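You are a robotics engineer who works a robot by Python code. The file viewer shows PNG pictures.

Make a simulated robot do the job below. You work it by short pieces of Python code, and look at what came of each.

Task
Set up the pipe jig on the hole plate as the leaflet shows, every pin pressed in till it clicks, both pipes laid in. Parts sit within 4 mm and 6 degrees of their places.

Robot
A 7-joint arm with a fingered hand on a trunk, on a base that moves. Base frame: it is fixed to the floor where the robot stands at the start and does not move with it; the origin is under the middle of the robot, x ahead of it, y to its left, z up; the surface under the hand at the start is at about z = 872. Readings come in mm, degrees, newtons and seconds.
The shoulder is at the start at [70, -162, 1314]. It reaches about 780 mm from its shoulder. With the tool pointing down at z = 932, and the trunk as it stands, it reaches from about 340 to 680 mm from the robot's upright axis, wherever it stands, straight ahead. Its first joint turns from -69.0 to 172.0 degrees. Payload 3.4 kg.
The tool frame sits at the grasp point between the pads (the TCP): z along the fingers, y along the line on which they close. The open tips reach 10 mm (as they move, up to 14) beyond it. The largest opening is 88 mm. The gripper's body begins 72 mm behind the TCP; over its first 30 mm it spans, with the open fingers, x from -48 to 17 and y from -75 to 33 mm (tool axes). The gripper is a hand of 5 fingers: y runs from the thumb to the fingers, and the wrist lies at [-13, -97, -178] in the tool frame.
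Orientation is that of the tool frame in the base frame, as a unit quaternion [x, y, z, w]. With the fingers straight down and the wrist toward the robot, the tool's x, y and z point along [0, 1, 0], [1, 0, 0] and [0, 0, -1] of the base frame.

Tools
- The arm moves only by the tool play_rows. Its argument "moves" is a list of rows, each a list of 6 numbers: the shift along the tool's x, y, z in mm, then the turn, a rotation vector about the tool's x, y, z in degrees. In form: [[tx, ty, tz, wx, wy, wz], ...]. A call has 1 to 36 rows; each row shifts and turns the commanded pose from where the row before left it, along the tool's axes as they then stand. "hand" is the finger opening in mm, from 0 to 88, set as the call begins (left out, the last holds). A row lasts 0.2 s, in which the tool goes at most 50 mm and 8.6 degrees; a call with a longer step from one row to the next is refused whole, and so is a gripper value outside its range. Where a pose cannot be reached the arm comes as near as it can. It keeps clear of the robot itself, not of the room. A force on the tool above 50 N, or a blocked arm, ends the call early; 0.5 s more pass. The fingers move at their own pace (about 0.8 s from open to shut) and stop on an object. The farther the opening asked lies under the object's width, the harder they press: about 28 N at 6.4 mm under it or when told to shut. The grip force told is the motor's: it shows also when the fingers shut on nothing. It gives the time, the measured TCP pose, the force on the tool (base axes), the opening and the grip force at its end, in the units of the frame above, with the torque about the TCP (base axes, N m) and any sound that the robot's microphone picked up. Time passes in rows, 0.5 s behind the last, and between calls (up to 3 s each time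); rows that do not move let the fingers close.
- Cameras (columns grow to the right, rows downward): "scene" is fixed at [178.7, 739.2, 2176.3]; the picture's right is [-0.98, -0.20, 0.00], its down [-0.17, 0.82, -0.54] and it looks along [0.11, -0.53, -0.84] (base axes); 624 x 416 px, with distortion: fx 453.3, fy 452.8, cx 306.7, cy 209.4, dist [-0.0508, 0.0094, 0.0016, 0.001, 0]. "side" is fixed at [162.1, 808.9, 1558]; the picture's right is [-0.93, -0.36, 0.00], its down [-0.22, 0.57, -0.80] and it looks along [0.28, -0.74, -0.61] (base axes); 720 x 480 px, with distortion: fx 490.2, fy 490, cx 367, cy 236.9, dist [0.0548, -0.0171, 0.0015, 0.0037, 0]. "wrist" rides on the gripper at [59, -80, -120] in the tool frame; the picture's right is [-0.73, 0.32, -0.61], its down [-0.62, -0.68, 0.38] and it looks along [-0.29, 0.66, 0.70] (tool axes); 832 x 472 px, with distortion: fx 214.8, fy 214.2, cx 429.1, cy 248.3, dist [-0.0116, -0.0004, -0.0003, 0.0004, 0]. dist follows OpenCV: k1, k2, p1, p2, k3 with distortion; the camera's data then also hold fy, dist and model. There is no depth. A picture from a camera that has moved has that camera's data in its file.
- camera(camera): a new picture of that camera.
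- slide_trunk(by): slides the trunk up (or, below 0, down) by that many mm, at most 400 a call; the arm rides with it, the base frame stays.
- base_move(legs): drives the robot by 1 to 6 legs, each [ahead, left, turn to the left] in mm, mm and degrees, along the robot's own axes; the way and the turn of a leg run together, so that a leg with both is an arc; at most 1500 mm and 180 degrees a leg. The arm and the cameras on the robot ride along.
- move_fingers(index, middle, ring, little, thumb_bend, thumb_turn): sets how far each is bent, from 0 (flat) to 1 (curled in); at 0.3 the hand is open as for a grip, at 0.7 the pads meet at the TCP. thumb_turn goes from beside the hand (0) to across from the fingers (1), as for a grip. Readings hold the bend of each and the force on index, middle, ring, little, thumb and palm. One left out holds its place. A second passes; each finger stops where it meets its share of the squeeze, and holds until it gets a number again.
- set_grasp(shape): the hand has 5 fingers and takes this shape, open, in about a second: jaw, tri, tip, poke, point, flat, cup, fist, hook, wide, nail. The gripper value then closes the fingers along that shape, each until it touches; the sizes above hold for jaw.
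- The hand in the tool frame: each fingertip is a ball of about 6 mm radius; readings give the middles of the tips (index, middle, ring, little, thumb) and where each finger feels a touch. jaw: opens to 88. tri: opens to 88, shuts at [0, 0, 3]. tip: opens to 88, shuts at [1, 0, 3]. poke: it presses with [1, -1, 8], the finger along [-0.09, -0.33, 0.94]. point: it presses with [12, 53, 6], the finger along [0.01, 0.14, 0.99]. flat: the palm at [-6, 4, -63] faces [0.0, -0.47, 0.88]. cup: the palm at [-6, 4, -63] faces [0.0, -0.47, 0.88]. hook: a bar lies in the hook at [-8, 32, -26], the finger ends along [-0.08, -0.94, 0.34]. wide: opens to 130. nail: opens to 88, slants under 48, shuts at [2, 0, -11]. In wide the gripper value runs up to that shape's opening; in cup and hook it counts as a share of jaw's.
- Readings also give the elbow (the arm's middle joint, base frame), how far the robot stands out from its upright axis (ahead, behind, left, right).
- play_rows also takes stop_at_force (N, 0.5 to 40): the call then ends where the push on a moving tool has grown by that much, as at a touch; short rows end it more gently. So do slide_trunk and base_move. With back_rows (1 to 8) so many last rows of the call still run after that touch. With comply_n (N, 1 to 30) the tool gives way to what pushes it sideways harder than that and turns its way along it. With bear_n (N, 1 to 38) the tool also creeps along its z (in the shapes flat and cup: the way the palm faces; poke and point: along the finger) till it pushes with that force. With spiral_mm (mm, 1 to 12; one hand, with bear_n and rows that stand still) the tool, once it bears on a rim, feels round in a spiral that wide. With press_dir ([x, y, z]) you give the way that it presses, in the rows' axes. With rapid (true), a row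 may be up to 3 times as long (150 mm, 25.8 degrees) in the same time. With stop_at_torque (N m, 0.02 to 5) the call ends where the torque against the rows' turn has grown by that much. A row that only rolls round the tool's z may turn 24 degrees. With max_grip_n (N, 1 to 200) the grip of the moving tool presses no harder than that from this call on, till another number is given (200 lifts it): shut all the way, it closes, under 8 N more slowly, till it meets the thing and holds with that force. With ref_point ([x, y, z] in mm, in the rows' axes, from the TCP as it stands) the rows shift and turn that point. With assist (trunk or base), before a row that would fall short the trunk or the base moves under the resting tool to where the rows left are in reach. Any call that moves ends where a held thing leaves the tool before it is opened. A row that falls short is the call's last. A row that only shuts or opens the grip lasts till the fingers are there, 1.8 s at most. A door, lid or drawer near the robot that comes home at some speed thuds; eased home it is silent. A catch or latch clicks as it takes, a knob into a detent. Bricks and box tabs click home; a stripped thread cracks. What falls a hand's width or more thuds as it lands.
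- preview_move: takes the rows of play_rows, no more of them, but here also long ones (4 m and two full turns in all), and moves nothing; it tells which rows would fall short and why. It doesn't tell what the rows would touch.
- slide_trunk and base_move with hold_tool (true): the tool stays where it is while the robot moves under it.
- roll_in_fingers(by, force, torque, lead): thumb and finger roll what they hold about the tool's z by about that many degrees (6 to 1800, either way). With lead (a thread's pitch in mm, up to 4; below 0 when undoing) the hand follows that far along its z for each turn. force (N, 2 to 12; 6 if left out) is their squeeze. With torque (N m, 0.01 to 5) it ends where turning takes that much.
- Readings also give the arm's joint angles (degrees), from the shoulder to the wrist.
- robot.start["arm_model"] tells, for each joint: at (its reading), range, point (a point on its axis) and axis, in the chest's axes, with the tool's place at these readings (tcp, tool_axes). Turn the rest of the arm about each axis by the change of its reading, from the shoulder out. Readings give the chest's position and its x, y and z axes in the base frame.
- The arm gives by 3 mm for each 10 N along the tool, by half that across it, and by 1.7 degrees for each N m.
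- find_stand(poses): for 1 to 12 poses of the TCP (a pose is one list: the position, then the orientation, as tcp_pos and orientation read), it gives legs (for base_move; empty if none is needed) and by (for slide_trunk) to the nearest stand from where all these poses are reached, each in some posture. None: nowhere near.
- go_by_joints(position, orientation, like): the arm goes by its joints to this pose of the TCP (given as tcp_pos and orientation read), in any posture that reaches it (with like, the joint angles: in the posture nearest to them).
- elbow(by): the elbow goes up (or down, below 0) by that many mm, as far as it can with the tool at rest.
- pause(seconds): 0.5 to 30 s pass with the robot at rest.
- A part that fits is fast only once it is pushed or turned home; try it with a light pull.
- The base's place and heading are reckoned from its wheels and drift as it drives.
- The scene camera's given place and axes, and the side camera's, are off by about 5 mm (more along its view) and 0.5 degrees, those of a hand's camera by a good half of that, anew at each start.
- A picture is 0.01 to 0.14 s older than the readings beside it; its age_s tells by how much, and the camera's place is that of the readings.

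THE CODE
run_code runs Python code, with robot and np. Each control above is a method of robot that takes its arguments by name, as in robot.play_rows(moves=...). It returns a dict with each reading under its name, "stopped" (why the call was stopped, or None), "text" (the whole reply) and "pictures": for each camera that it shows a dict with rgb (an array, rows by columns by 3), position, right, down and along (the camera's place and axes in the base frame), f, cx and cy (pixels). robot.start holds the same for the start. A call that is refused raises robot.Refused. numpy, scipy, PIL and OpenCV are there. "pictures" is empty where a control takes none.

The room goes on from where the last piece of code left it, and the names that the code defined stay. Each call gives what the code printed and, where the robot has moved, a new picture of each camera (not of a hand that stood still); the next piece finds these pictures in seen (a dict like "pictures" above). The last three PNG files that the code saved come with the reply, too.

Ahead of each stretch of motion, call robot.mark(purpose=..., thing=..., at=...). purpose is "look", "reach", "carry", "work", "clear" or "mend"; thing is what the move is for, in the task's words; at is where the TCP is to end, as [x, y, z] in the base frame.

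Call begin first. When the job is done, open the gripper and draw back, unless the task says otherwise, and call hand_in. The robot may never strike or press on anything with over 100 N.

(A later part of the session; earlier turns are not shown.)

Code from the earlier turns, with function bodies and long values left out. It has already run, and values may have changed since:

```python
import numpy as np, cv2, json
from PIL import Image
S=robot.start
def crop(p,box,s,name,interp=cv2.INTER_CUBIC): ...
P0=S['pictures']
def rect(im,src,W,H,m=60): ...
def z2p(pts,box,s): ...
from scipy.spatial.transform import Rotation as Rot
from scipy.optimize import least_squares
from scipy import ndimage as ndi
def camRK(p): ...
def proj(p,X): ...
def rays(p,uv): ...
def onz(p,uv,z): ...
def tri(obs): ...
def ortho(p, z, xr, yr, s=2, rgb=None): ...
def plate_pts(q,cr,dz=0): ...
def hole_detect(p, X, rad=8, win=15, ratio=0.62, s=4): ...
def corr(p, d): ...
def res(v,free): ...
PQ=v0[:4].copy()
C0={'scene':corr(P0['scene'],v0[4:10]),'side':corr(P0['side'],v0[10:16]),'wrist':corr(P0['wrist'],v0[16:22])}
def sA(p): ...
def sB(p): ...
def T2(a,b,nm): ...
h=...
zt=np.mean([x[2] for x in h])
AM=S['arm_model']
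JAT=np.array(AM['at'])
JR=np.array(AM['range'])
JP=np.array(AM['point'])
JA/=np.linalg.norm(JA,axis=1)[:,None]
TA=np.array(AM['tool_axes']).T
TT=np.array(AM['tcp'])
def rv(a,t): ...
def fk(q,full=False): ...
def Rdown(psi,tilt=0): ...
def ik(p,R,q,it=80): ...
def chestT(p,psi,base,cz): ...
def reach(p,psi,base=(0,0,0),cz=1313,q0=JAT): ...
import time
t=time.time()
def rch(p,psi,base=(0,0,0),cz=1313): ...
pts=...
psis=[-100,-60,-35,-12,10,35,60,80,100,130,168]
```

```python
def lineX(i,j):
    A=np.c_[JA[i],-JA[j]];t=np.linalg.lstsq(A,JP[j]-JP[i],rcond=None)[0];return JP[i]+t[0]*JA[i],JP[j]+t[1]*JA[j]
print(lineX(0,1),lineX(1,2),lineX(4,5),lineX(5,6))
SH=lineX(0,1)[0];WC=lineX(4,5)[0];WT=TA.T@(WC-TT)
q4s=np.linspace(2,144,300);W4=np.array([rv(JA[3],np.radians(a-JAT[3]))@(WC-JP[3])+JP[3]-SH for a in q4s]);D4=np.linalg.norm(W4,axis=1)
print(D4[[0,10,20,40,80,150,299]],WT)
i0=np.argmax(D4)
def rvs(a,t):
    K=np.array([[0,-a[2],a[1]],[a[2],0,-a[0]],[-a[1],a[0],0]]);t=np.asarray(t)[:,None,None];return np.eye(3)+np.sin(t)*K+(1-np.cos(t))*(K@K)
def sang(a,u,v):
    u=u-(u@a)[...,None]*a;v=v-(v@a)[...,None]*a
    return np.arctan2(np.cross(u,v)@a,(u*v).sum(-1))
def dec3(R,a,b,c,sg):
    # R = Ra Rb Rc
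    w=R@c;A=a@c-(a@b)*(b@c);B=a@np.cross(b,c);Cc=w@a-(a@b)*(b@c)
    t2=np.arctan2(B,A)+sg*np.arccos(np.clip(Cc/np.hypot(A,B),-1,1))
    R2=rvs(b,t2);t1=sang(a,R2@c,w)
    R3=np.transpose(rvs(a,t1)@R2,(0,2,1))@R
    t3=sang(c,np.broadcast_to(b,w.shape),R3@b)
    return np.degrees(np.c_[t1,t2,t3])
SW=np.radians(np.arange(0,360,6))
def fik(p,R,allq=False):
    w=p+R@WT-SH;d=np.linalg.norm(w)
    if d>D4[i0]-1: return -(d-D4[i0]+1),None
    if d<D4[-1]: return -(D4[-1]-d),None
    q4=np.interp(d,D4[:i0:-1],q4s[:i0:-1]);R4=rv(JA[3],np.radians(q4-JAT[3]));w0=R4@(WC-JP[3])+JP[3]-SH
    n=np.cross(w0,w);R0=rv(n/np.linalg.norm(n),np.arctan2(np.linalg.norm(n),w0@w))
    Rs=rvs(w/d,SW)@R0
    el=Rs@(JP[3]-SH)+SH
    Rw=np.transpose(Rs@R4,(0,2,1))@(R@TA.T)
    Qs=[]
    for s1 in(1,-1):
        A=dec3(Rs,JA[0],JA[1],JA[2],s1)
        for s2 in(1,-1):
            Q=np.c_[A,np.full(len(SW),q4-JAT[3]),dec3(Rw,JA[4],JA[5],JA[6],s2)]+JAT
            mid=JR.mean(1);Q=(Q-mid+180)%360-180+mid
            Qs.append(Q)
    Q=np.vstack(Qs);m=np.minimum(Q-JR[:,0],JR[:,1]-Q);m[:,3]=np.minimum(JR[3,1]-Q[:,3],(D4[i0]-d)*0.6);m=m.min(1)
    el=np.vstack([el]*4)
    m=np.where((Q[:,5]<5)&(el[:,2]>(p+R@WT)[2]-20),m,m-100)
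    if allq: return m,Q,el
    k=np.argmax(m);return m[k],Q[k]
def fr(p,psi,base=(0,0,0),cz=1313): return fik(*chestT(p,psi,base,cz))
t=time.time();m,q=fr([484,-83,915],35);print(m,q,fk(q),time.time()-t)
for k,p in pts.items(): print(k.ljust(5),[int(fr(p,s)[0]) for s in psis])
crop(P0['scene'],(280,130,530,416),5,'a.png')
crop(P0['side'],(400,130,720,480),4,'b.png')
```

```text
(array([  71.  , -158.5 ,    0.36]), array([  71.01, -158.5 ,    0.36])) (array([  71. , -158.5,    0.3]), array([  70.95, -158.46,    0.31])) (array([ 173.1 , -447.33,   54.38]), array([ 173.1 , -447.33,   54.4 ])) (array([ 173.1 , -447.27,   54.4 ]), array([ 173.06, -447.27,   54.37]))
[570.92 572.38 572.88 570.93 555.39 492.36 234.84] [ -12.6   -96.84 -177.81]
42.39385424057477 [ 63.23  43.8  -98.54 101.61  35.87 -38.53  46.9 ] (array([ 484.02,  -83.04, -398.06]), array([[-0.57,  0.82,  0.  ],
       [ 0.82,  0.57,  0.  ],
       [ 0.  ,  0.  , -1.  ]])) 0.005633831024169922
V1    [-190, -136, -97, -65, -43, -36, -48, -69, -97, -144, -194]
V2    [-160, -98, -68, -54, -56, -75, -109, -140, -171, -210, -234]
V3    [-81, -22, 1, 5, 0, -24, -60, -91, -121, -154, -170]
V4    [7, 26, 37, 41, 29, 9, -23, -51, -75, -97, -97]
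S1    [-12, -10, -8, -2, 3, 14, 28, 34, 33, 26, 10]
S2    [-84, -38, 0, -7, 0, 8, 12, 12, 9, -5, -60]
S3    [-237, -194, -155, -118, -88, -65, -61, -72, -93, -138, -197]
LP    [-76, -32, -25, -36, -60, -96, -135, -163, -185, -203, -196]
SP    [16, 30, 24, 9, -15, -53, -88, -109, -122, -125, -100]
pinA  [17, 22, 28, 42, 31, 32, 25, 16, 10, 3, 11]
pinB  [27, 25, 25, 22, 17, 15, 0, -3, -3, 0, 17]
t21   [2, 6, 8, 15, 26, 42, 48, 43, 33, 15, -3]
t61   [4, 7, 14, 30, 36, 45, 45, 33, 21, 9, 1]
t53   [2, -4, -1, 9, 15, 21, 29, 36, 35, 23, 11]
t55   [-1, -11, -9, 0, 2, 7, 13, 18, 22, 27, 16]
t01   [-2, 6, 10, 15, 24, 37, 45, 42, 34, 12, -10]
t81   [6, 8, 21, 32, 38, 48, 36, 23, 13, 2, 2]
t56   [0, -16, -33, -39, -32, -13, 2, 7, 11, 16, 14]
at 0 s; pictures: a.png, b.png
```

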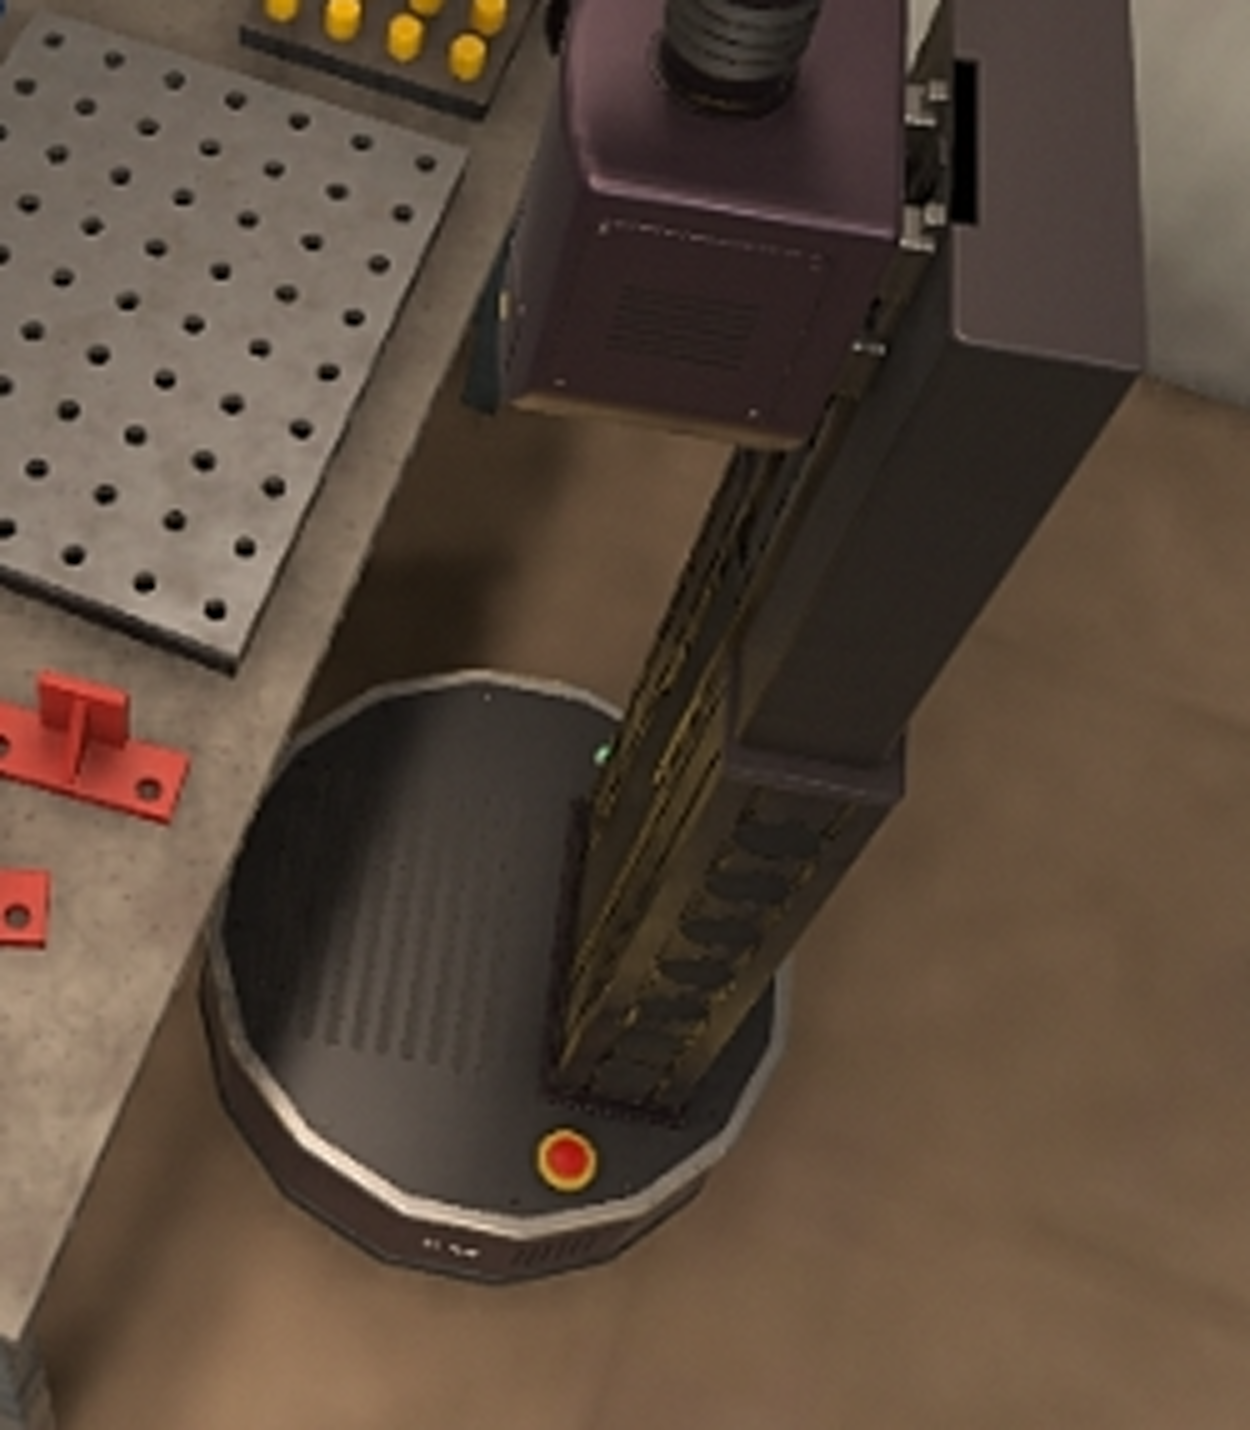

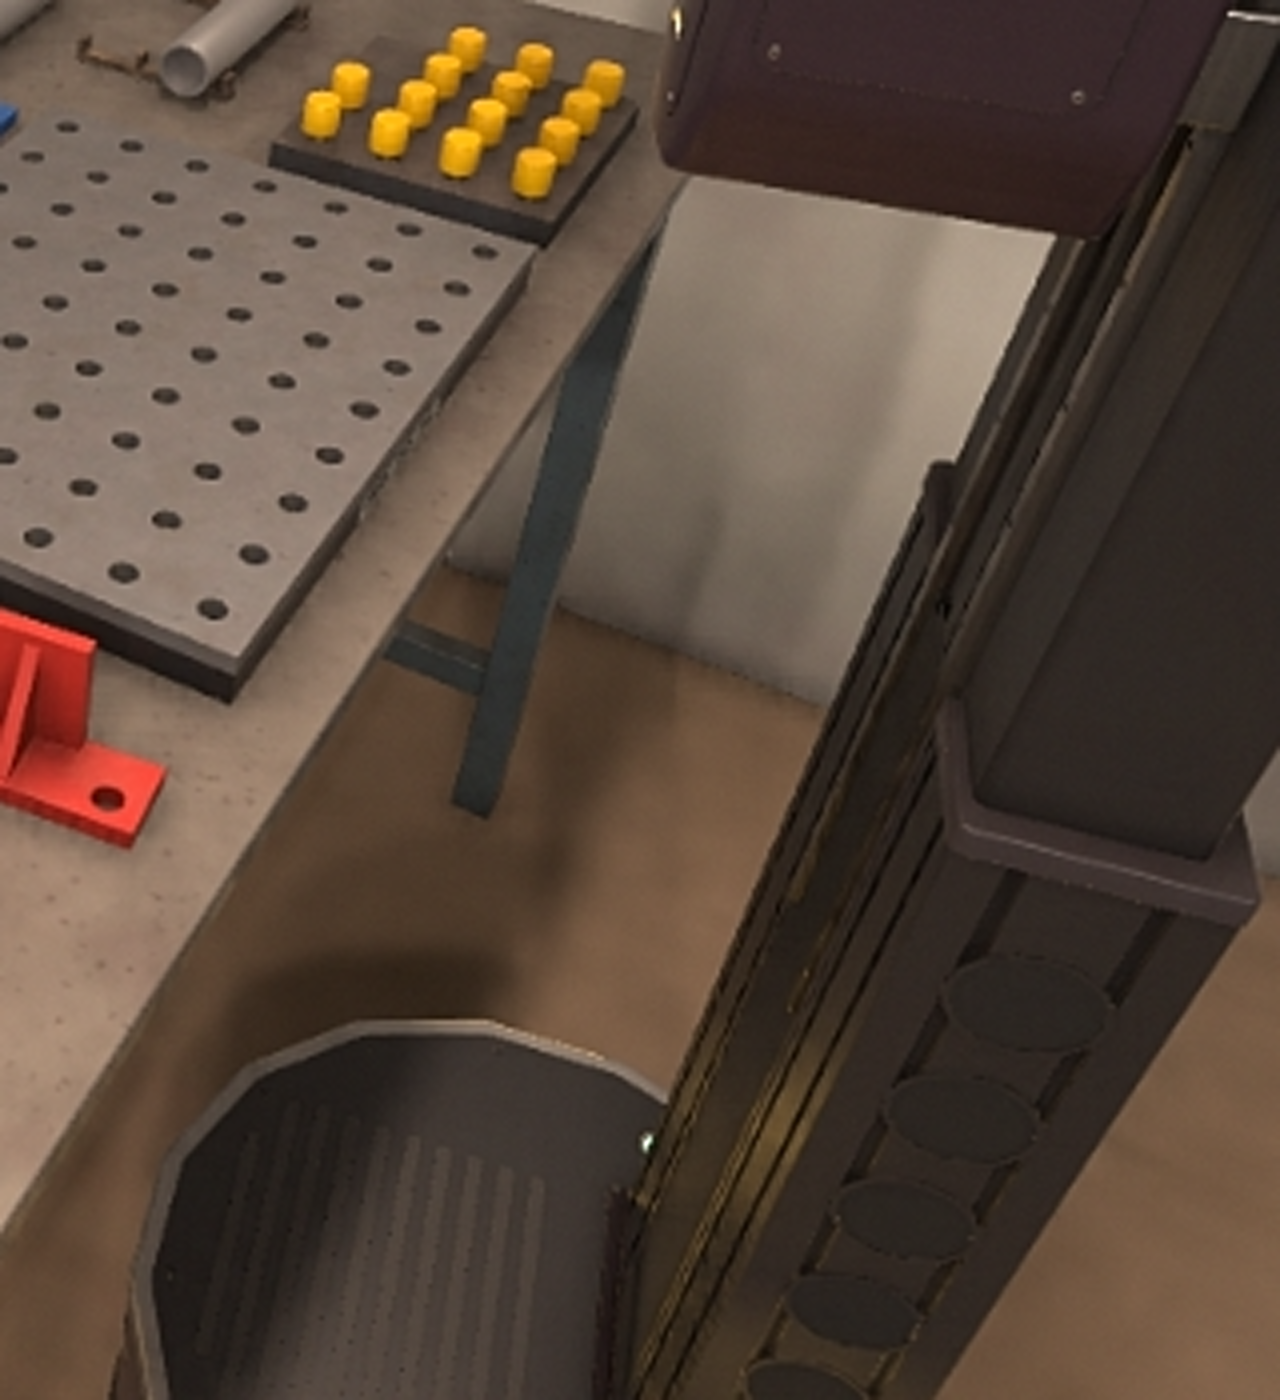

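```python
from scipy.spatial import ConvexHull
def box(x0,x1,y0,y1,z0,z1): return np.array([(x,y,z) for x in(x0,x1) for y in(y0,y1) for z in(z0,z1)],float)
def loop(P): return [(P[i],P[(i+1)%len(P)]) for i in range(len(P))]
def circ(c,r,n=16): return loop([np.array(c)+r*np.array([np.cos(a),np.sin(a),0]) for a in np.arange(n)*2*np.pi/n])
def Vmodel(d):
    L,W,T,B,H,N,F,r=d;E=[]
    prof=[(-L,0),(-L,T),(-B,T),(-B,H),(-B+F,H),(0,N),(B-F,H),(B,H),(B,T),(L,T),(L,0)]
    for y in(-W,W): E+=loop([(x,y,z) for x,z in prof])
    E+=[((x,-W,z),(x,W,z)) for x,z in prof]
    for x in(-50,50): E+=circ((x,0,T),r)
    sol=[box(-L,L,-W,W,0,T)]+[np.array([(s*x,y,z) for x,z in[(B,T),(B,H),(B-F,H),(0,N),(0,T)] for y in(-W,W)]) for s in(1,-1)]
    return np.array(E,float),sol
def Smodel(d):
    L,Yb,Yf,T,B,H,Th,r=d;E=[]
    E+=loop([(-L,Yb,T),(L,Yb,T),(L,Yf,T),(B,Yf,T),(B,Yf,H),(-B,Yf,H),(-B,Yf,T),(-L,Yf,T)])
    E+=loop([(-L,Yb,0),(L,Yb,0),(L,Yf,0),(-L,Yf,0)])
    E+=[((x,y,0),(x,y,T)) for x in(-L,L) for y in(Yb,Yf)]
    y=Yf-Th
    E+=[((-B,y,T),(-B,y,H)),((-B,y,H),(B,y,H)),((B,y,H),(B,y,T)),((B,y,T),(4,y,T)),((-B,y,T),(-4,y,T))]+[((x,y,z),(x,Yf,z)) for x in(-B,B) for z in(T,H)]
    for x in(-50,50): E+=circ((x,0,T),r)
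    sol=[box(-L,L,Yb,Yf,0,T),box(-B,B,y,Yf,T,H),np.array([(x,yy,z) for x in(-4,4) for yy,z in[(y,T),(y,H-5),(Yb+2,T)]])]
    return np.array(E,float),sol
VD=np.array([68,15,12,28,46,20,2,8.]);SD=np.array([68,-17,29,12,28,77,8,8.])
def visible(P,c,sol):
    ok=np.ones(len(P),bool);D=c-P
    for s in sol:
        eq=ConvexHull(s).equations;a=P@eq[:,:3].T+eq[:,3]+0.05;b=D@eq[:,:3].T
        with np.errstate(divide='ignore',invalid='ignore'): t=-a/b
        lo=np.where(b<0,t,-np.inf).max(1);hi=np.where(b>0,t,np.inf).min(1)
        ok&=~((np.maximum(lo,0)<np.minimum(hi,1)))
    return ok
def poseRT(v):
    # x,y,z,yaw[,roll,pitch]
    R=rv([0,0,1],np.radians(v[3]))
    if len(v)>4: R=R@rv([1,0,0],np.radians(v[4]))@rv([0,1,0],np.radians(v[5]))
    return R,np.array(v[:3],float)
def colmask(rgb,kind):
    r,g,b=[rgb[...,i].astype(float) for i in range(3)]
    if kind=='V': return (b>r*1.5+5)&(b>g*1.15)
    if kind=='S': return (r>g*1.8+5)&(r>b*1.8)
    if kind=='P': return (r>b*2.2+15)&(g>b*1.7+5)&(g>0.5*r)
def samp(im,uv):
    return np.stack([ndi.map_coordinates(im[...,k],[uv[...,1],uv[...,0]],order=1,mode='nearest') for k in range(im.shape[2])],-1)
def find_edges(p,E,sol,R,t,kind,rng,step=2.5,thr=7,excl=None):
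    ids=[];ts=[]
    for i,(a,b) in enumerate(E):
        l=np.linalg.norm(b-a)
        if l<2.4: continue
        n=max(1,int(l/step)-1)
        for k in range(n): ids.append(i);ts.append((k+1)/(n+1))
    ids=np.array(ids);ts=np.array(ts);P=E[ids,0]+(E[ids,1]-E[ids,0])*ts[:,None]
    ok=visible(P,R.T@(p['position']-t),sol);ids,ts,P=ids[ok],ts[ok],P[ok]
    D=E[ids,1]-E[ids,0];D/=np.linalg.norm(D,axis=1)[:,None]
    uv=proj(p,P@R.T+t);tv=proj(p,(P+D*.2)@R.T+t)-uv;tv/=np.linalg.norm(tv,axis=1)[:,None];nv=np.c_[-tv[:,1],tv[:,0]]
    im=p['rgb'].astype(np.float32);h,w=im.shape[:2]
    ss=np.arange(-rng,rng+.01,.125)
    Q=uv[:,None]+nv[:,None]*ss[None,:,None]
    g=0
    for o in(-.7,0,.7):
        g=g+samp(im,Q+tv[:,None]*o+nv[:,None]*.7)-samp(im,Q+tv[:,None]*o-nv[:,None]*.7)
    G=ndi.gaussian_filter1d(np.linalg.norm(g/3,axis=2),3,axis=1,mode='nearest')
    pk=(G[:,1:-1]>G[:,:-2])&(G[:,1:-1]>=G[:,2:])&(G[:,1:-1]>thr)
    sc=np.where(pk,np.sqrt(G[:,1:-1])*np.exp(-.5*(ss[1:-1]/(rng*.6))**2),0);k=sc.argmax(1)+1
    m=uv+nv*ss[k][:,None];ok=(sc.max(1)>0)&(m[:,0]>3)&(m[:,0]<w-4)&(m[:,1]>3)&(m[:,1]<h-4)
    if kind:
        cm=colmask(p['rgb'],kind).astype(np.float32)[...,None]
        ok&=np.maximum(samp(cm,m+nv*1.5),samp(cm,m-nv*1.5))[:,0]>.5
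    if excl is not None: ok&=samp(excl.astype(np.float32)[...,None],m)[:,0]<.1
    return ids[ok],ts[ok],m[ok],nv[ok]
def eres(p,E,R,t,f):
    ids,ts,m,nv=f;P=E[ids,0]+(E[ids,1]-E[ids,0])*ts[:,None]
    return ((proj(p,P@R.T+t)-m)*nv).sum(1)
def model(kind): return Vmodel(VD) if kind=='V' else Smodel(SD)
def fit_part(cams,kind,v,free=(0,1,3),rngs=(4,2.5,1.5,1.2),excl=None,verbose=True):
    v=np.array(v,float);free=list(free);E,sol=model(kind)
    for rg in rngs:
        F=[find_edges(p,E,sol,*poseRT(v),kind,rg,excl=(excl if p['f']<300 else None)) for p in cams]
        def r(x):
            w=v.copy();w[free]=x;return np.concatenate([eres(p,E,*poseRT(w),f) for p,f in zip(cams,F) if len(f[0])])
        s=least_squares(r,v[free],loss='cauchy',f_scale=max(.3,rg/5));v[free]=s.x
    if verbose: print(kind,v,'n',[len(f[0]) for f in F],'mad %.2f'%np.median(np.abs(s.fun)))
    return v
def overlay(p,items,name=None,s=None,m=15,size=700,pts=None):
    segs=[]
    for (E,sol),v in items:
        R,t=poseRT(v) if not isinstance(v,tuple) else v
        P=np.vstack([a+(b-a)*np.linspace(0,1,max(2,int(np.linalg.norm(b-a)/1.5)))[:,None] for a,b in E])
        if sol: P=P[visible(P,R.T@(p['position']-t),sol)]
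        segs.append(proj(p,P@R.T+t))
    if pts is not None: segs.append(proj(p,pts))
    U=np.vstack(segs);h,w=p['rgb'].shape[:2]
    x0,y0=np.clip(U.min(0)-m,0,[w-20,h-20]).astype(int);x1,y1=np.clip(U.max(0)+m,20,[w,h]).astype(int)
    s=s or size/max(x1-x0,y1-y0)
    c=cv2.resize(np.ascontiguousarray(p['rgb'][y0:y1,x0:x1]),None,fx=s,fy=s,interpolation=cv2.INTER_CUBIC)
    for u in U: cv2.circle(c,(int(round((u[0]-x0+.5)*s-.5)),int(round((u[1]-y0+.5)*s-.5))),1,(0,255,0),-1)
    if name: Image.fromarray(c).save(name)
    return c
def tile(L,name,nc=3):
    h=max(a.shape[0] for a in L);w=max(a.shape[1] for a in L);nr=-(-len(L)//nc)
    o=np.zeros((h*nr,w*min(nc,len(L)),3),np.uint8)
    for i,a in enumerate(L): o[i//nc*h:i//nc*h+a.shape[0],i%nc*w:i%nc*w+a.shape[1]]=a
    Image.fromarray(o).save(name)
parts={'V1':[570.7,256.5,850,76.6],'V2':[738,-115,850,8],'V3':[667,-220,850,-9],'V4':[549,-375,850,81.5],'S1':[329.9,182.6,850,174.1],'S2':[391.3,292.3,850,188.6],'S3':[416,417,850,-10]}
cams0=list(C0.values())
def camsfor(k): return cams0 if k in('V2','V3','V4') else cams0[:2]
for k in parts: parts[k]=fit_part(camsfor(k),k[0],parts[k])
for it in range(3):
    FF={k:[find_edges(p,*model(k[0]),*poseRT(parts[k]),k[0],1.5) for p in camsfor(k)] for k in parts}
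    def r(x):
        o=[(x[:8]-VD)*.1,(x[8:16]-SD)*.1];EE={'V':Vmodel(x[:8])[0],'S':Smodel(x[8:16])[0]}
        for i,k in enumerate(parts):
            v=[x[17+3*i],x[18+3*i],x[16],x[19+3*i]]
            o+=[eres(p,EE[k[0]],*poseRT(v),f) for p,f in zip(camsfor(k),FF[k])]
        return np.concatenate(o)
    s=least_squares(r,np.r_[VD,SD,parts['V1'][2],np.ravel([parts[k][[0,1,3]] for k in parts])],loss='cauchy',f_scale=.3)
    x=s.x;VD=x[:8];SD=x[8:16]
    for i,k in enumerate(parts): parts[k]=np.array([x[17+3*i],x[18+3*i],x[16],x[19+3*i]])
print(VD,SD,parts)
tile([overlay(C0['side'],[(model(k[0]),parts[k])],size=480,m=6) for k in parts]+[overlay(C0['wrist'],[(model('V'),parts[k])],size=480,m=6) for k in('V2','V4')],'a.png')
```

```text
V [570.7  256.62 850.    76.88] n [308, 316] mad 0.17
V [ 737.28 -118.65  850.      5.78] n [204, 133, 229] mad 0.19
V [ 667.43 -219.77  850.     -9.02] n [310, 290, 249] mad 0.19
V [ 548.85 -375.05  850.     80.29] n [292, 243, 305] mad 0.18
S [329.75 181.55 850.   174.56] n [351, 340] mad 0.20
S [391.44 290.93 850.   188.82] n [357, 339] mad 0.20
S [415.4  418.06 850.   -11.1 ] n [321, 306] mad 0.18
[67.87 15.06 12.02 27.96 44.18 21.29 -0.04  7.37] [ 67.97 -15.14  29.85  11.7   27.75  77.34   8.75   7.94] {'V1': array([570.43, 257.23, 850.82,  76.91]), 'V2': array([ 736.86, -118.81,  850.82,    5.65]), 'V3': array([ 666.94, -219.48,  850.82,   -8.91]), 'V4': array([ 548.56, -374.63,  850.82,   80.33]), 'S1': array([329.59, 183.44, 850.82, 174.48]), 'S2': array([390.93, 292.79, 850.82, 188.88]), 'S3': array([415.04, 417.61, 850.82, -11.15])}
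at 0 s; pictures: a.png
```

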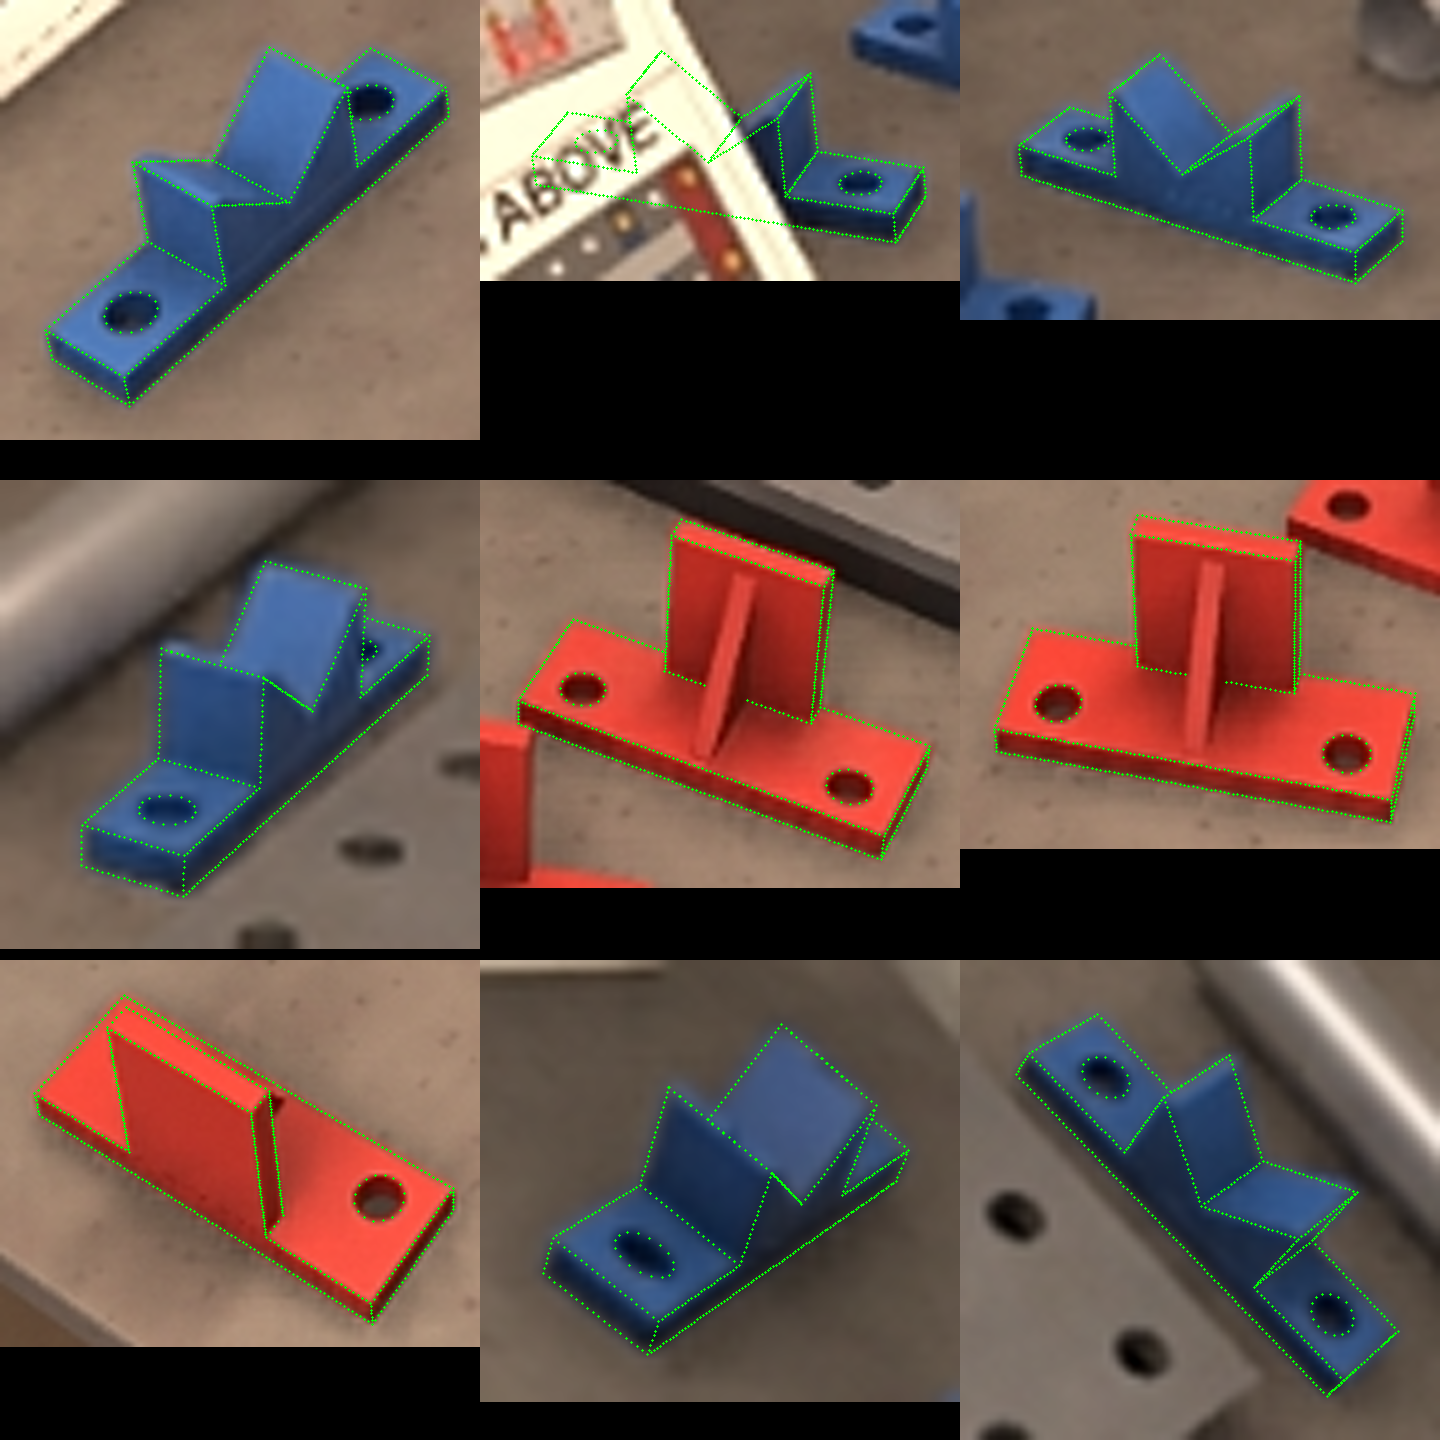

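```python
VD=np.array([68,15,12,28,45,21,4,7.8]);SD=np.array([68,-15,30,12,28,77,9,7.9])
def PL(c,r,dz=0): return plate_pts(PQ,[(c,r)],dz)[0]
EX=np.array([np.cos(np.radians(PQ[3])),np.sin(np.radians(PQ[3])),0]);EY=np.array([-EX[1],EX[0],0]);EZ=np.array([0,0,1.])
G={'V3':([667,-219,882],-9),'V2':([737,-119,882],5.6),'V4':([549,-375,882],80),'V4s':([549,-375,864],-10),'V1':([570,257,882],77),'V1s':([570,257,864],-13),
'61':(PL(6,1,32),-12),'21':(PL(2,1,32),-12),'53':(PL(5,3,32),78),'55':(PL(5,5,32),78),'61s':(PL(6,1,14),78),'21s':(PL(2,1,14),78),
'S1':([327,158,917],84.5),'S2':([395,268,917],99),'S3':([420,442,917],79),'01':(PL(.5,1,67),78),'81':(PL(7.5,1,67),78),'56':(PL(5,5.5,67),168),'56a':(PL(5,5.5,67),-12),
'LP':([610,-490,870],-12),'SP':([400,-600,875],-12),'LPt':(PL(4,1,50),-12),'SPt':(PL(5,3.5,50),78)}
def score(keys,b):
    return min(min(fr(np.array(G[k][0])+[0,0,dz],G[k][1],b[:3],b[3])[0] for dz in(0,70)) for k in keys)
from scipy.optimize import minimize
def best_stand(keys,starts=((50,0,0,1280),(100,150,10,1250),(100,-100,0,1250))):
    out=[]
    for s0 in starts:
        def f(b):
            u=b[0]*EX[0]+b[1]*EX[1]
            return -score(keys,b)+max(0,u-150)*.5+max(0,abs(b[2]+12)-45)*.5+max(0,1200-b[3])*.3
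        sim=np.vstack([s0,np.array(s0)+np.diag([60,60,15,50])])
        r=minimize(f,s0,method='Nelder-Mead',options=dict(maxfev=120,initial_simplex=sim));out.append((-r.fun,r.x))
    return max(out,key=lambda a:a[0])
t=time.time()
for keys in (['V3','V2','V4','V1','61','21','53','55'],['V3','V2','V4','61','21','55'],['V3','V2','V4','61','21','53'],['V1','53','S1','S2','S3','01','81','56'],['V1','53','S1','S2','S3','01','56'],['LP','SP','LPt','SPt']):
    print(keys,best_stand(keys),time.time()-t)
```

```text
['V3', 'V2', 'V4', 'V1', '61', '21', '53', '55'] (np.float64(1.5928170809408186), array([  42.93,  -24.49,   32.98, 1329.43])) 12.24124550819397
['V3', 'V2', 'V4', '61', '21', '55'] (np.float64(2.345138480201797), array([ 130.76,  -12.85,  -11.69, 1371.83])) 20.16702365875244
['V3', 'V2', 'V4', '61', '21', '53'] (np.float64(7.183831226912616), array([  61.69,  -11.85,   -0.61, 1288.96])) 29.5869460105896
['V1', '53', 'S1', 'S2', 'S3', '01', '81', '56'] (np.float64(12.462969408814558), array([  13.03,   61.2 ,   29.94, 1374.19])) 42.117772579193115
['V1', '53', 'S1', 'S2', 'S3', '01', '56'] (np.float64(16.211357518523823), array([  50.6 ,  246.21,    5.8 , 1398.16])) 53.26873540878296
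['LP', 'SP', 'LPt', 'SPt'] (np.float64(15.239840728461303), array([ -28.73, -163.74,   -3.68, 1257.49])) 59.66430926322937
at 0 s; pictures: none, as the robot has not moved
```

```python
import itertools
SW=np.radians(np.arange(0,360,10))
grid=list(itertools.product((0,50,100,150),(-100,-30,40,110,180,250),(-12,5,20,35),(1230,1313,1400)))
keys=['V3','V2','V4','V1','61','21','53','55','S1','S2','S3','01','81','56']
t=time.time();TAB=np.array([[fr(np.array(G[k][0])+[0,0,15],G[k][1],b[:3],b[3])[0] for k in keys] for b in grid]);print(time.time()-t)
def top(ks,n=5):
    s=TAB[:,[keys.index(k) for k in ks]].min(1);print(ks)
    for i in np.argsort(-s)[:n]: print('  ',grid[i],int(s[i]),dict(zip(keys,TAB[i].astype(int).tolist())))
top(['V3','V2','61','21']);top(['V3','V2','V4','61','21']);top(['V3','V2','V4','61','21','53']);top(['V1','55','53','S1','S2','S3','01','81','56']);top(['V1','55','S1','S2','S3','01','81','56'])
```

```text
6.847635269165039
['V3', 'V2', '61', '21']
   (150, 180, 20, 1400) 24 {'V3': 32, 'V2': 25, 'V4': -106, 'V1': 53, '61': 28, '21': 24, '53': 5, '55': 24, 'S1': 14, 'S2': 26, 'S3': 32, '01': 33, '81': -12, '56': 24}
   (100, 110, 35, 1400) 22 {'V3': 34, 'V2': 22, 'V4': -89, 'V1': 58, '61': 26, '21': 23, '53': 12, '55': 24, 'S1': 16, 'S2': 32, 'S3': 38, '01': 25, '81': 2, '56': 9}
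   (150, 110, 5, 1400) 21 {'V3': 44, 'V2': 25, 'V4': -50, 'V1': 34, '61': 36, '21': 21, '53': 16, '55': 6, 'S1': 20, 'S2': 37, 'S3': 6, '01': 32, '81': 17, '56': 17}
   (150, 180, 35, 1400) 20 {'V3': 29, 'V2': 27, 'V4': -123, 'V1': 47, '61': 24, '21': 20, '53': 11, '55': 20, 'S1': 13, 'S2': 21, 'S3': 31, '01': 13, '81': -37, '56': -2}
   (100, 40, 35, 1400) 20 {'V3': 51, 'V2': 32, 'V4': -38, 'V1': 45, '61': 22, '21': 20, '53': 24, '55': 32, 'S1': 20, 'S2': 42, 'S3': 25, '01': 29, '81': 8, '56': 15}
['V3', 'V2', 'V4', '61', '21']
   (150, -30, 20, 1400) 16 {'V3': 36, 'V2': 44, 'V4': 23, 'V1': 21, '61': 20, '21': 16, '53': 23, '55': 19, 'S1': 24, 'S2': 27, 'S3': -23, '01': 25, '81': 9, '56': 6}
   (150, -30, 5, 1400) 16 {'V3': 36, 'V2': 29, 'V4': 22, 'V1': -1, '61': 20, '21': 16, '53': 23, '55': 17, 'S1': 27, 'S2': 12, 'S3': -55, '01': 32, '81': 27, '56': 8}
   (150, -30, 35, 1400) 13 {'V3': 37, 'V2': 46, 'V4': 19, 'V1': 42, '61': 13, '21': 16, '53': 27, '55': 24, 'S1': 20, 'S2': 41, 'S3': 5, '01': 19, '81': 9, '56': 7}
   (150, -100, 5, 1400) 12 {'V3': 28, 'V2': 23, 'V4': 34, 'V1': -45, '61': 17, '21': 12, '53': 18, '55': 13, 'S1': 20, 'S2': -4, 'S3': -115, '01': 38, '81': 32, '56': 10}
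   (100, -100, 20, 1400) 12 {'V3': 35, 'V2': 20, 'V4': 30, 'V1': -35, '61': 19, '21': 12, '53': 21, '55': 14, 'S1': 31, 'S2': 12, 'S3': -95, '01': 38, '81': 18, '56': 10}
['V3', 'V2', 'V4', '61', '21', '53']
   (150, -30, 20, 1400) 16 {'V3': 36, 'V2': 44, 'V4': 23, 'V1': 21, '61': 20, '21': 16, '53': 23, '55': 19, 'S1': 24, 'S2': 27, 'S3': -23, '01': 25, '81': 9, '56': 6}
   (150, -30, 5, 1400) 16 {'V3': 36, 'V2': 29, 'V4': 22, 'V1': -1, '61': 20, '21': 16, '53': 23, '55': 17, 'S1': 27, 'S2': 12, 'S3': -55, '01': 32, '81': 27, '56': 8}
   (150, -30, 35, 1400) 13 {'V3': 37, 'V2': 46, 'V4': 19, 'V1': 42, '61': 13, '21': 16, '53': 27, '55': 24, 'S1': 20, 'S2': 41, 'S3': 5, '01': 19, '81': 9, '56': 7}
   (150, -100, 5, 1400) 12 {'V3': 28, 'V2': 23, 'V4': 34, 'V1': -45, '61': 17, '21': 12, '53': 18, '55': 13, 'S1': 20, 'S2': -4, 'S3': -115, '01': 38, '81': 32, '56': 10}
   (100, -100, 20, 1400) 12 {'V3': 35, 'V2': 20, 'V4': 30, 'V1': -35, '61': 19, '21': 12, '53': 21, '55': 14, 'S1': 31, 'S2': 12, 'S3': -95, '01': 38, '81': 18, '56': 10}
['V1', '55', '53', 'S1', 'S2', 'S3', '01', '81', '56']
   (0, 40, 35, 1313) 11 {'V3': 36, 'V2': 10, 'V4': -54, 'V1': 32, '61': 29, '21': 14, '53': 12, '55': 21, 'S1': 13, 'S2': 42, 'S3': 32, '01': 36, '81': 12, '56': 11}
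   (100, 110, 20, 1400) 10 {'V3': 33, 'V2': 15, 'V4': -76, 'V1': 42, '61': 30, '21': 21, '53': 12, '55': 19, 'S1': 19, 'S2': 40, 'S3': 21, '01': 36, '81': 10, '56': 21}
   (100, 40, 35, 1400) 8 {'V3': 51, 'V2': 32, 'V4': -38, 'V1': 45, '61': 22, '21': 20, '53': 24, '55': 32, 'S1': 20, 'S2': 42, 'S3': 25, '01': 29, '81': 8, '56': 15}
   (100, 110, 5, 1313) 7 {'V3': 50, 'V2': 28, 'V4': -38, 'V1': 36, '61': 26, '21': 8, '53': 23, '55': 20, 'S1': 8, 'S2': 35, 'S3': 8, '01': 28, '81': 15, '56': 7}
   (0, 40, 20, 1313) 7 {'V3': 28, 'V2': -3, 'V4': -50, 'V1': 9, '61': 28, '21': 12, '53': 23, '55': 18, 'S1': 21, 'S2': 43, 'S3': 7, '01': 42, '81': 12, '56': 12}
['V1', '55', 'S1', 'S2', 'S3', '01', '81', '56']
   (0, 40, 35, 1313) 11 {'V3': 36, 'V2': 10, 'V4': -54, 'V1': 32, '61': 29, '21': 14, '53': 12, '55': 21, 'S1': 13, 'S2': 42, 'S3': 32, '01': 36, '81': 12, '56': 11}
   (100, 110, 20, 1400) 10 {'V3': 33, 'V2': 15, 'V4': -76, 'V1': 42, '61': 30, '21': 21, '53': 12, '55': 19, 'S1': 19, 'S2': 40, 'S3': 21, '01': 36, '81': 10, '56': 21}
   (100, 40, 35, 1400) 8 {'V3': 51, 'V2': 32, 'V4': -38, 'V1': 45, '61': 22, '21': 20, '53': 24, '55': 32, 'S1': 20, 'S2': 42, 'S3': 25, '01': 29, '81': 8, '56': 15}
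   (150, 110, 20, 1400) 7 {'V3': 52, 'V2': 38, 'V4': -53, 'V1': 50, '61': 26, '21': 19, '53': 7, '55': 31, 'S1': 16, 'S2': 34, 'S3': 20, '01': 27, '81': 7, '56': 9}
   (100, 110, 5, 1313) 7 {'V3': 50, 'V2': 28, 'V4': -38, 'V1': 36, '61': 26, '21': 8, '53': 23, '55': 20, 'S1': 8, 'S2': 35, 'S3': 8, '01': 28, '81': 15, '56': 7}
at 0 s; pictures: none, as the robot has not moved
```

```python
for b in [(120,-60,0,1313),(120,-60,0,1370),(120,-70,10,1370),(130,-70,-12,1340),(100,-80,10,1340),(140,-50,5,1380)]:
    print(b,{k:int(fr(np.array(G[k][0]),G[k][1],b[:3],b[3])[0]) for k in ['V3','61','V2','21','V4','53','55']},{k:int(fr(np.array(G[k][0])+[0,0,70],G[k][1],b[:3],b[3])[0]) for k in ['V3','61','V2','21','V4','53','55']})
last=S
def pose(r=None):
    r=r or last
    return np.array(r['tcp_pos'],float),Rot.from_quat(r['orientation']).as_matrix()
def torows(p0,R0,poses):
    rows=[]
    for p,R in poses:
        rows.append(np.r_[R0.T@(p-p0),np.degrees(Rot.from_matrix(R0.T@R).as_rotvec())].round(3).tolist());p0,R0=p,R
    return rows
def emu(b,seq):
    # poses as they would be relative to the chest from stand b
    out=[];c=np.array(last['chest position']);A=np.array(last['chest axes']).T
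    for p,psi in seq:
        pp,RR=chestT(p,psi,b[:3],b[3]);out.append((c+A@pp,A@RR))
    return out
def up(k,dz=0): return (np.array(G[k][0],float)+[0,0,dz],G[k][1])
seq=[up('V3',90),up('V3'),up('V3',90),up('61',50),up('61'),up('61',80),up('V2',90),up('V2'),up('V2',90),up('21',50),up('21'),up('21',80),up('V4',110),up('V4'),up('V4',110),up('53',70),up('53')]
for b in [(120,-60,0,1313),(120,-70,10,1370)]:
    r=robot.preview_move(moves=torows(*pose(),emu(b,seq)));print(r)
```

```text
(120, -60, 0, 1313) {'V3': 30, '61': 7, 'V2': 29, '21': 0, 'V4': 28, '53': 10, '55': 0} {'V3': 25, '61': -14, 'V2': 36, '21': 3, 'V4': 28, '53': -2, '55': -61}
(120, -60, 0, 1370) {'V3': 35, '61': 18, 'V2': 11, '21': 10, 'V4': 22, '53': 21, '55': 12} {'V3': 30, '61': 6, 'V2': 33, '21': 1, 'V4': 28, '53': 8, '55': -10}
(120, -70, 10, 1370) {'V3': 34, '61': 17, 'V2': 25, '21': 5, 'V4': 28, '53': 19, '55': 11} {'V3': 28, '61': 3, 'V2': 36, '21': -1, 'V4': 31, '53': 5, '55': -14}
(130, -70, -12, 1340) {'V3': 32, '61': 8, 'V2': 7, '21': 2, 'V4': 28, '53': 17, '55': 6} {'V3': 29, '61': 3, 'V2': 26, '21': 6, 'V4': 29, '53': 5, '55': -35}
(100, -80, 10, 1340) {'V3': 32, '61': 12, 'V2': 24, '21': 0, 'V4': 29, '53': 14, '55': 5} {'V3': 25, '61': 0, 'V2': 37, '21': 0, 'V4': 30, '53': 2, '55': -41}
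(140, -50, 5, 1380) {'V3': 35, '61': 19, 'V2': 25, '21': 13, 'V4': 27, '53': 21, '55': 14} {'V3': 28, '61': 4, 'V2': 36, '21': -4, 'V4': 29, '53': 7, '55': -2}
{'stopped': None, 'text': 'would fall short: row 4, 6 (row 4: joint 4 at its end (1 is at the shoulder); short by 4.0 mm and 0.0 degrees; another posture of the arm reaches the last pose; with assist the robot looks for a place from which the rows are in reach)\nfingertips at the last pose, as now bent (base frame): [[240.0, -100.0, 914.0], [254.0, -102.0, 913.0], [267.0, -105.0, 916.0], [280.0, -110.0, 932.0], [224.0, -198.0, 915.0]]', 'would fall short': 'row 4, 6 (row 4: joint 4 at its end (1 is at the shoulder); short by 4.0 mm and 0.0 degrees; another posture of the arm reaches the last pose; with assist the robot looks for a place from which the rows are in reach)', 'fingertips at the last pose, as now bent (base frame)': [[240.0, -100.0, 914.0], [254.0, -102.0, 913.0], [267.0, -105.0, 916.0], [280.0, -110.0, 932.0], [224.0, -198.0, 915.0]], 'pictures': {}}
{'stopped': None, 'text': 'would fall short: row 10, 11, 12, 13 (row 10: joint 3, 6 at its end (1 is at the shoulder); short by 12.0 mm and 1.0 degrees; another posture of the arm reaches the last pose; with assist the robot looks for a place from which the rows are in reach)\nfingertips at the last pose, as now bent (base frame): [[221.0, -130.0, 857.0], [234.0, -135.0, 856.0], [247.0, -140.0, 859.0], [258.0, -147.0, 875.0], [188.0, -224.0, 858.0]]', 'would fall short': 'row 10, 11, 12, 13 (row 10: joint 3, 6 at its end (1 is at the shoulder); short by 12.0 mm and 1.0 degrees; another posture of the arm reaches the last pose; with assist the robot looks for a place from which the rows are in reach)', 'fingertips at the last pose, as now bent (base frame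)': [[221.0, -130.0, 857.0], [234.0, -135.0, 856.0], [247.0, -140.0, 859.0], [258.0, -147.0, 875.0], [188.0, -224.0, 858.0]], 'pictures': {}}
at 0 s; pictures: scene, wrist, side
```

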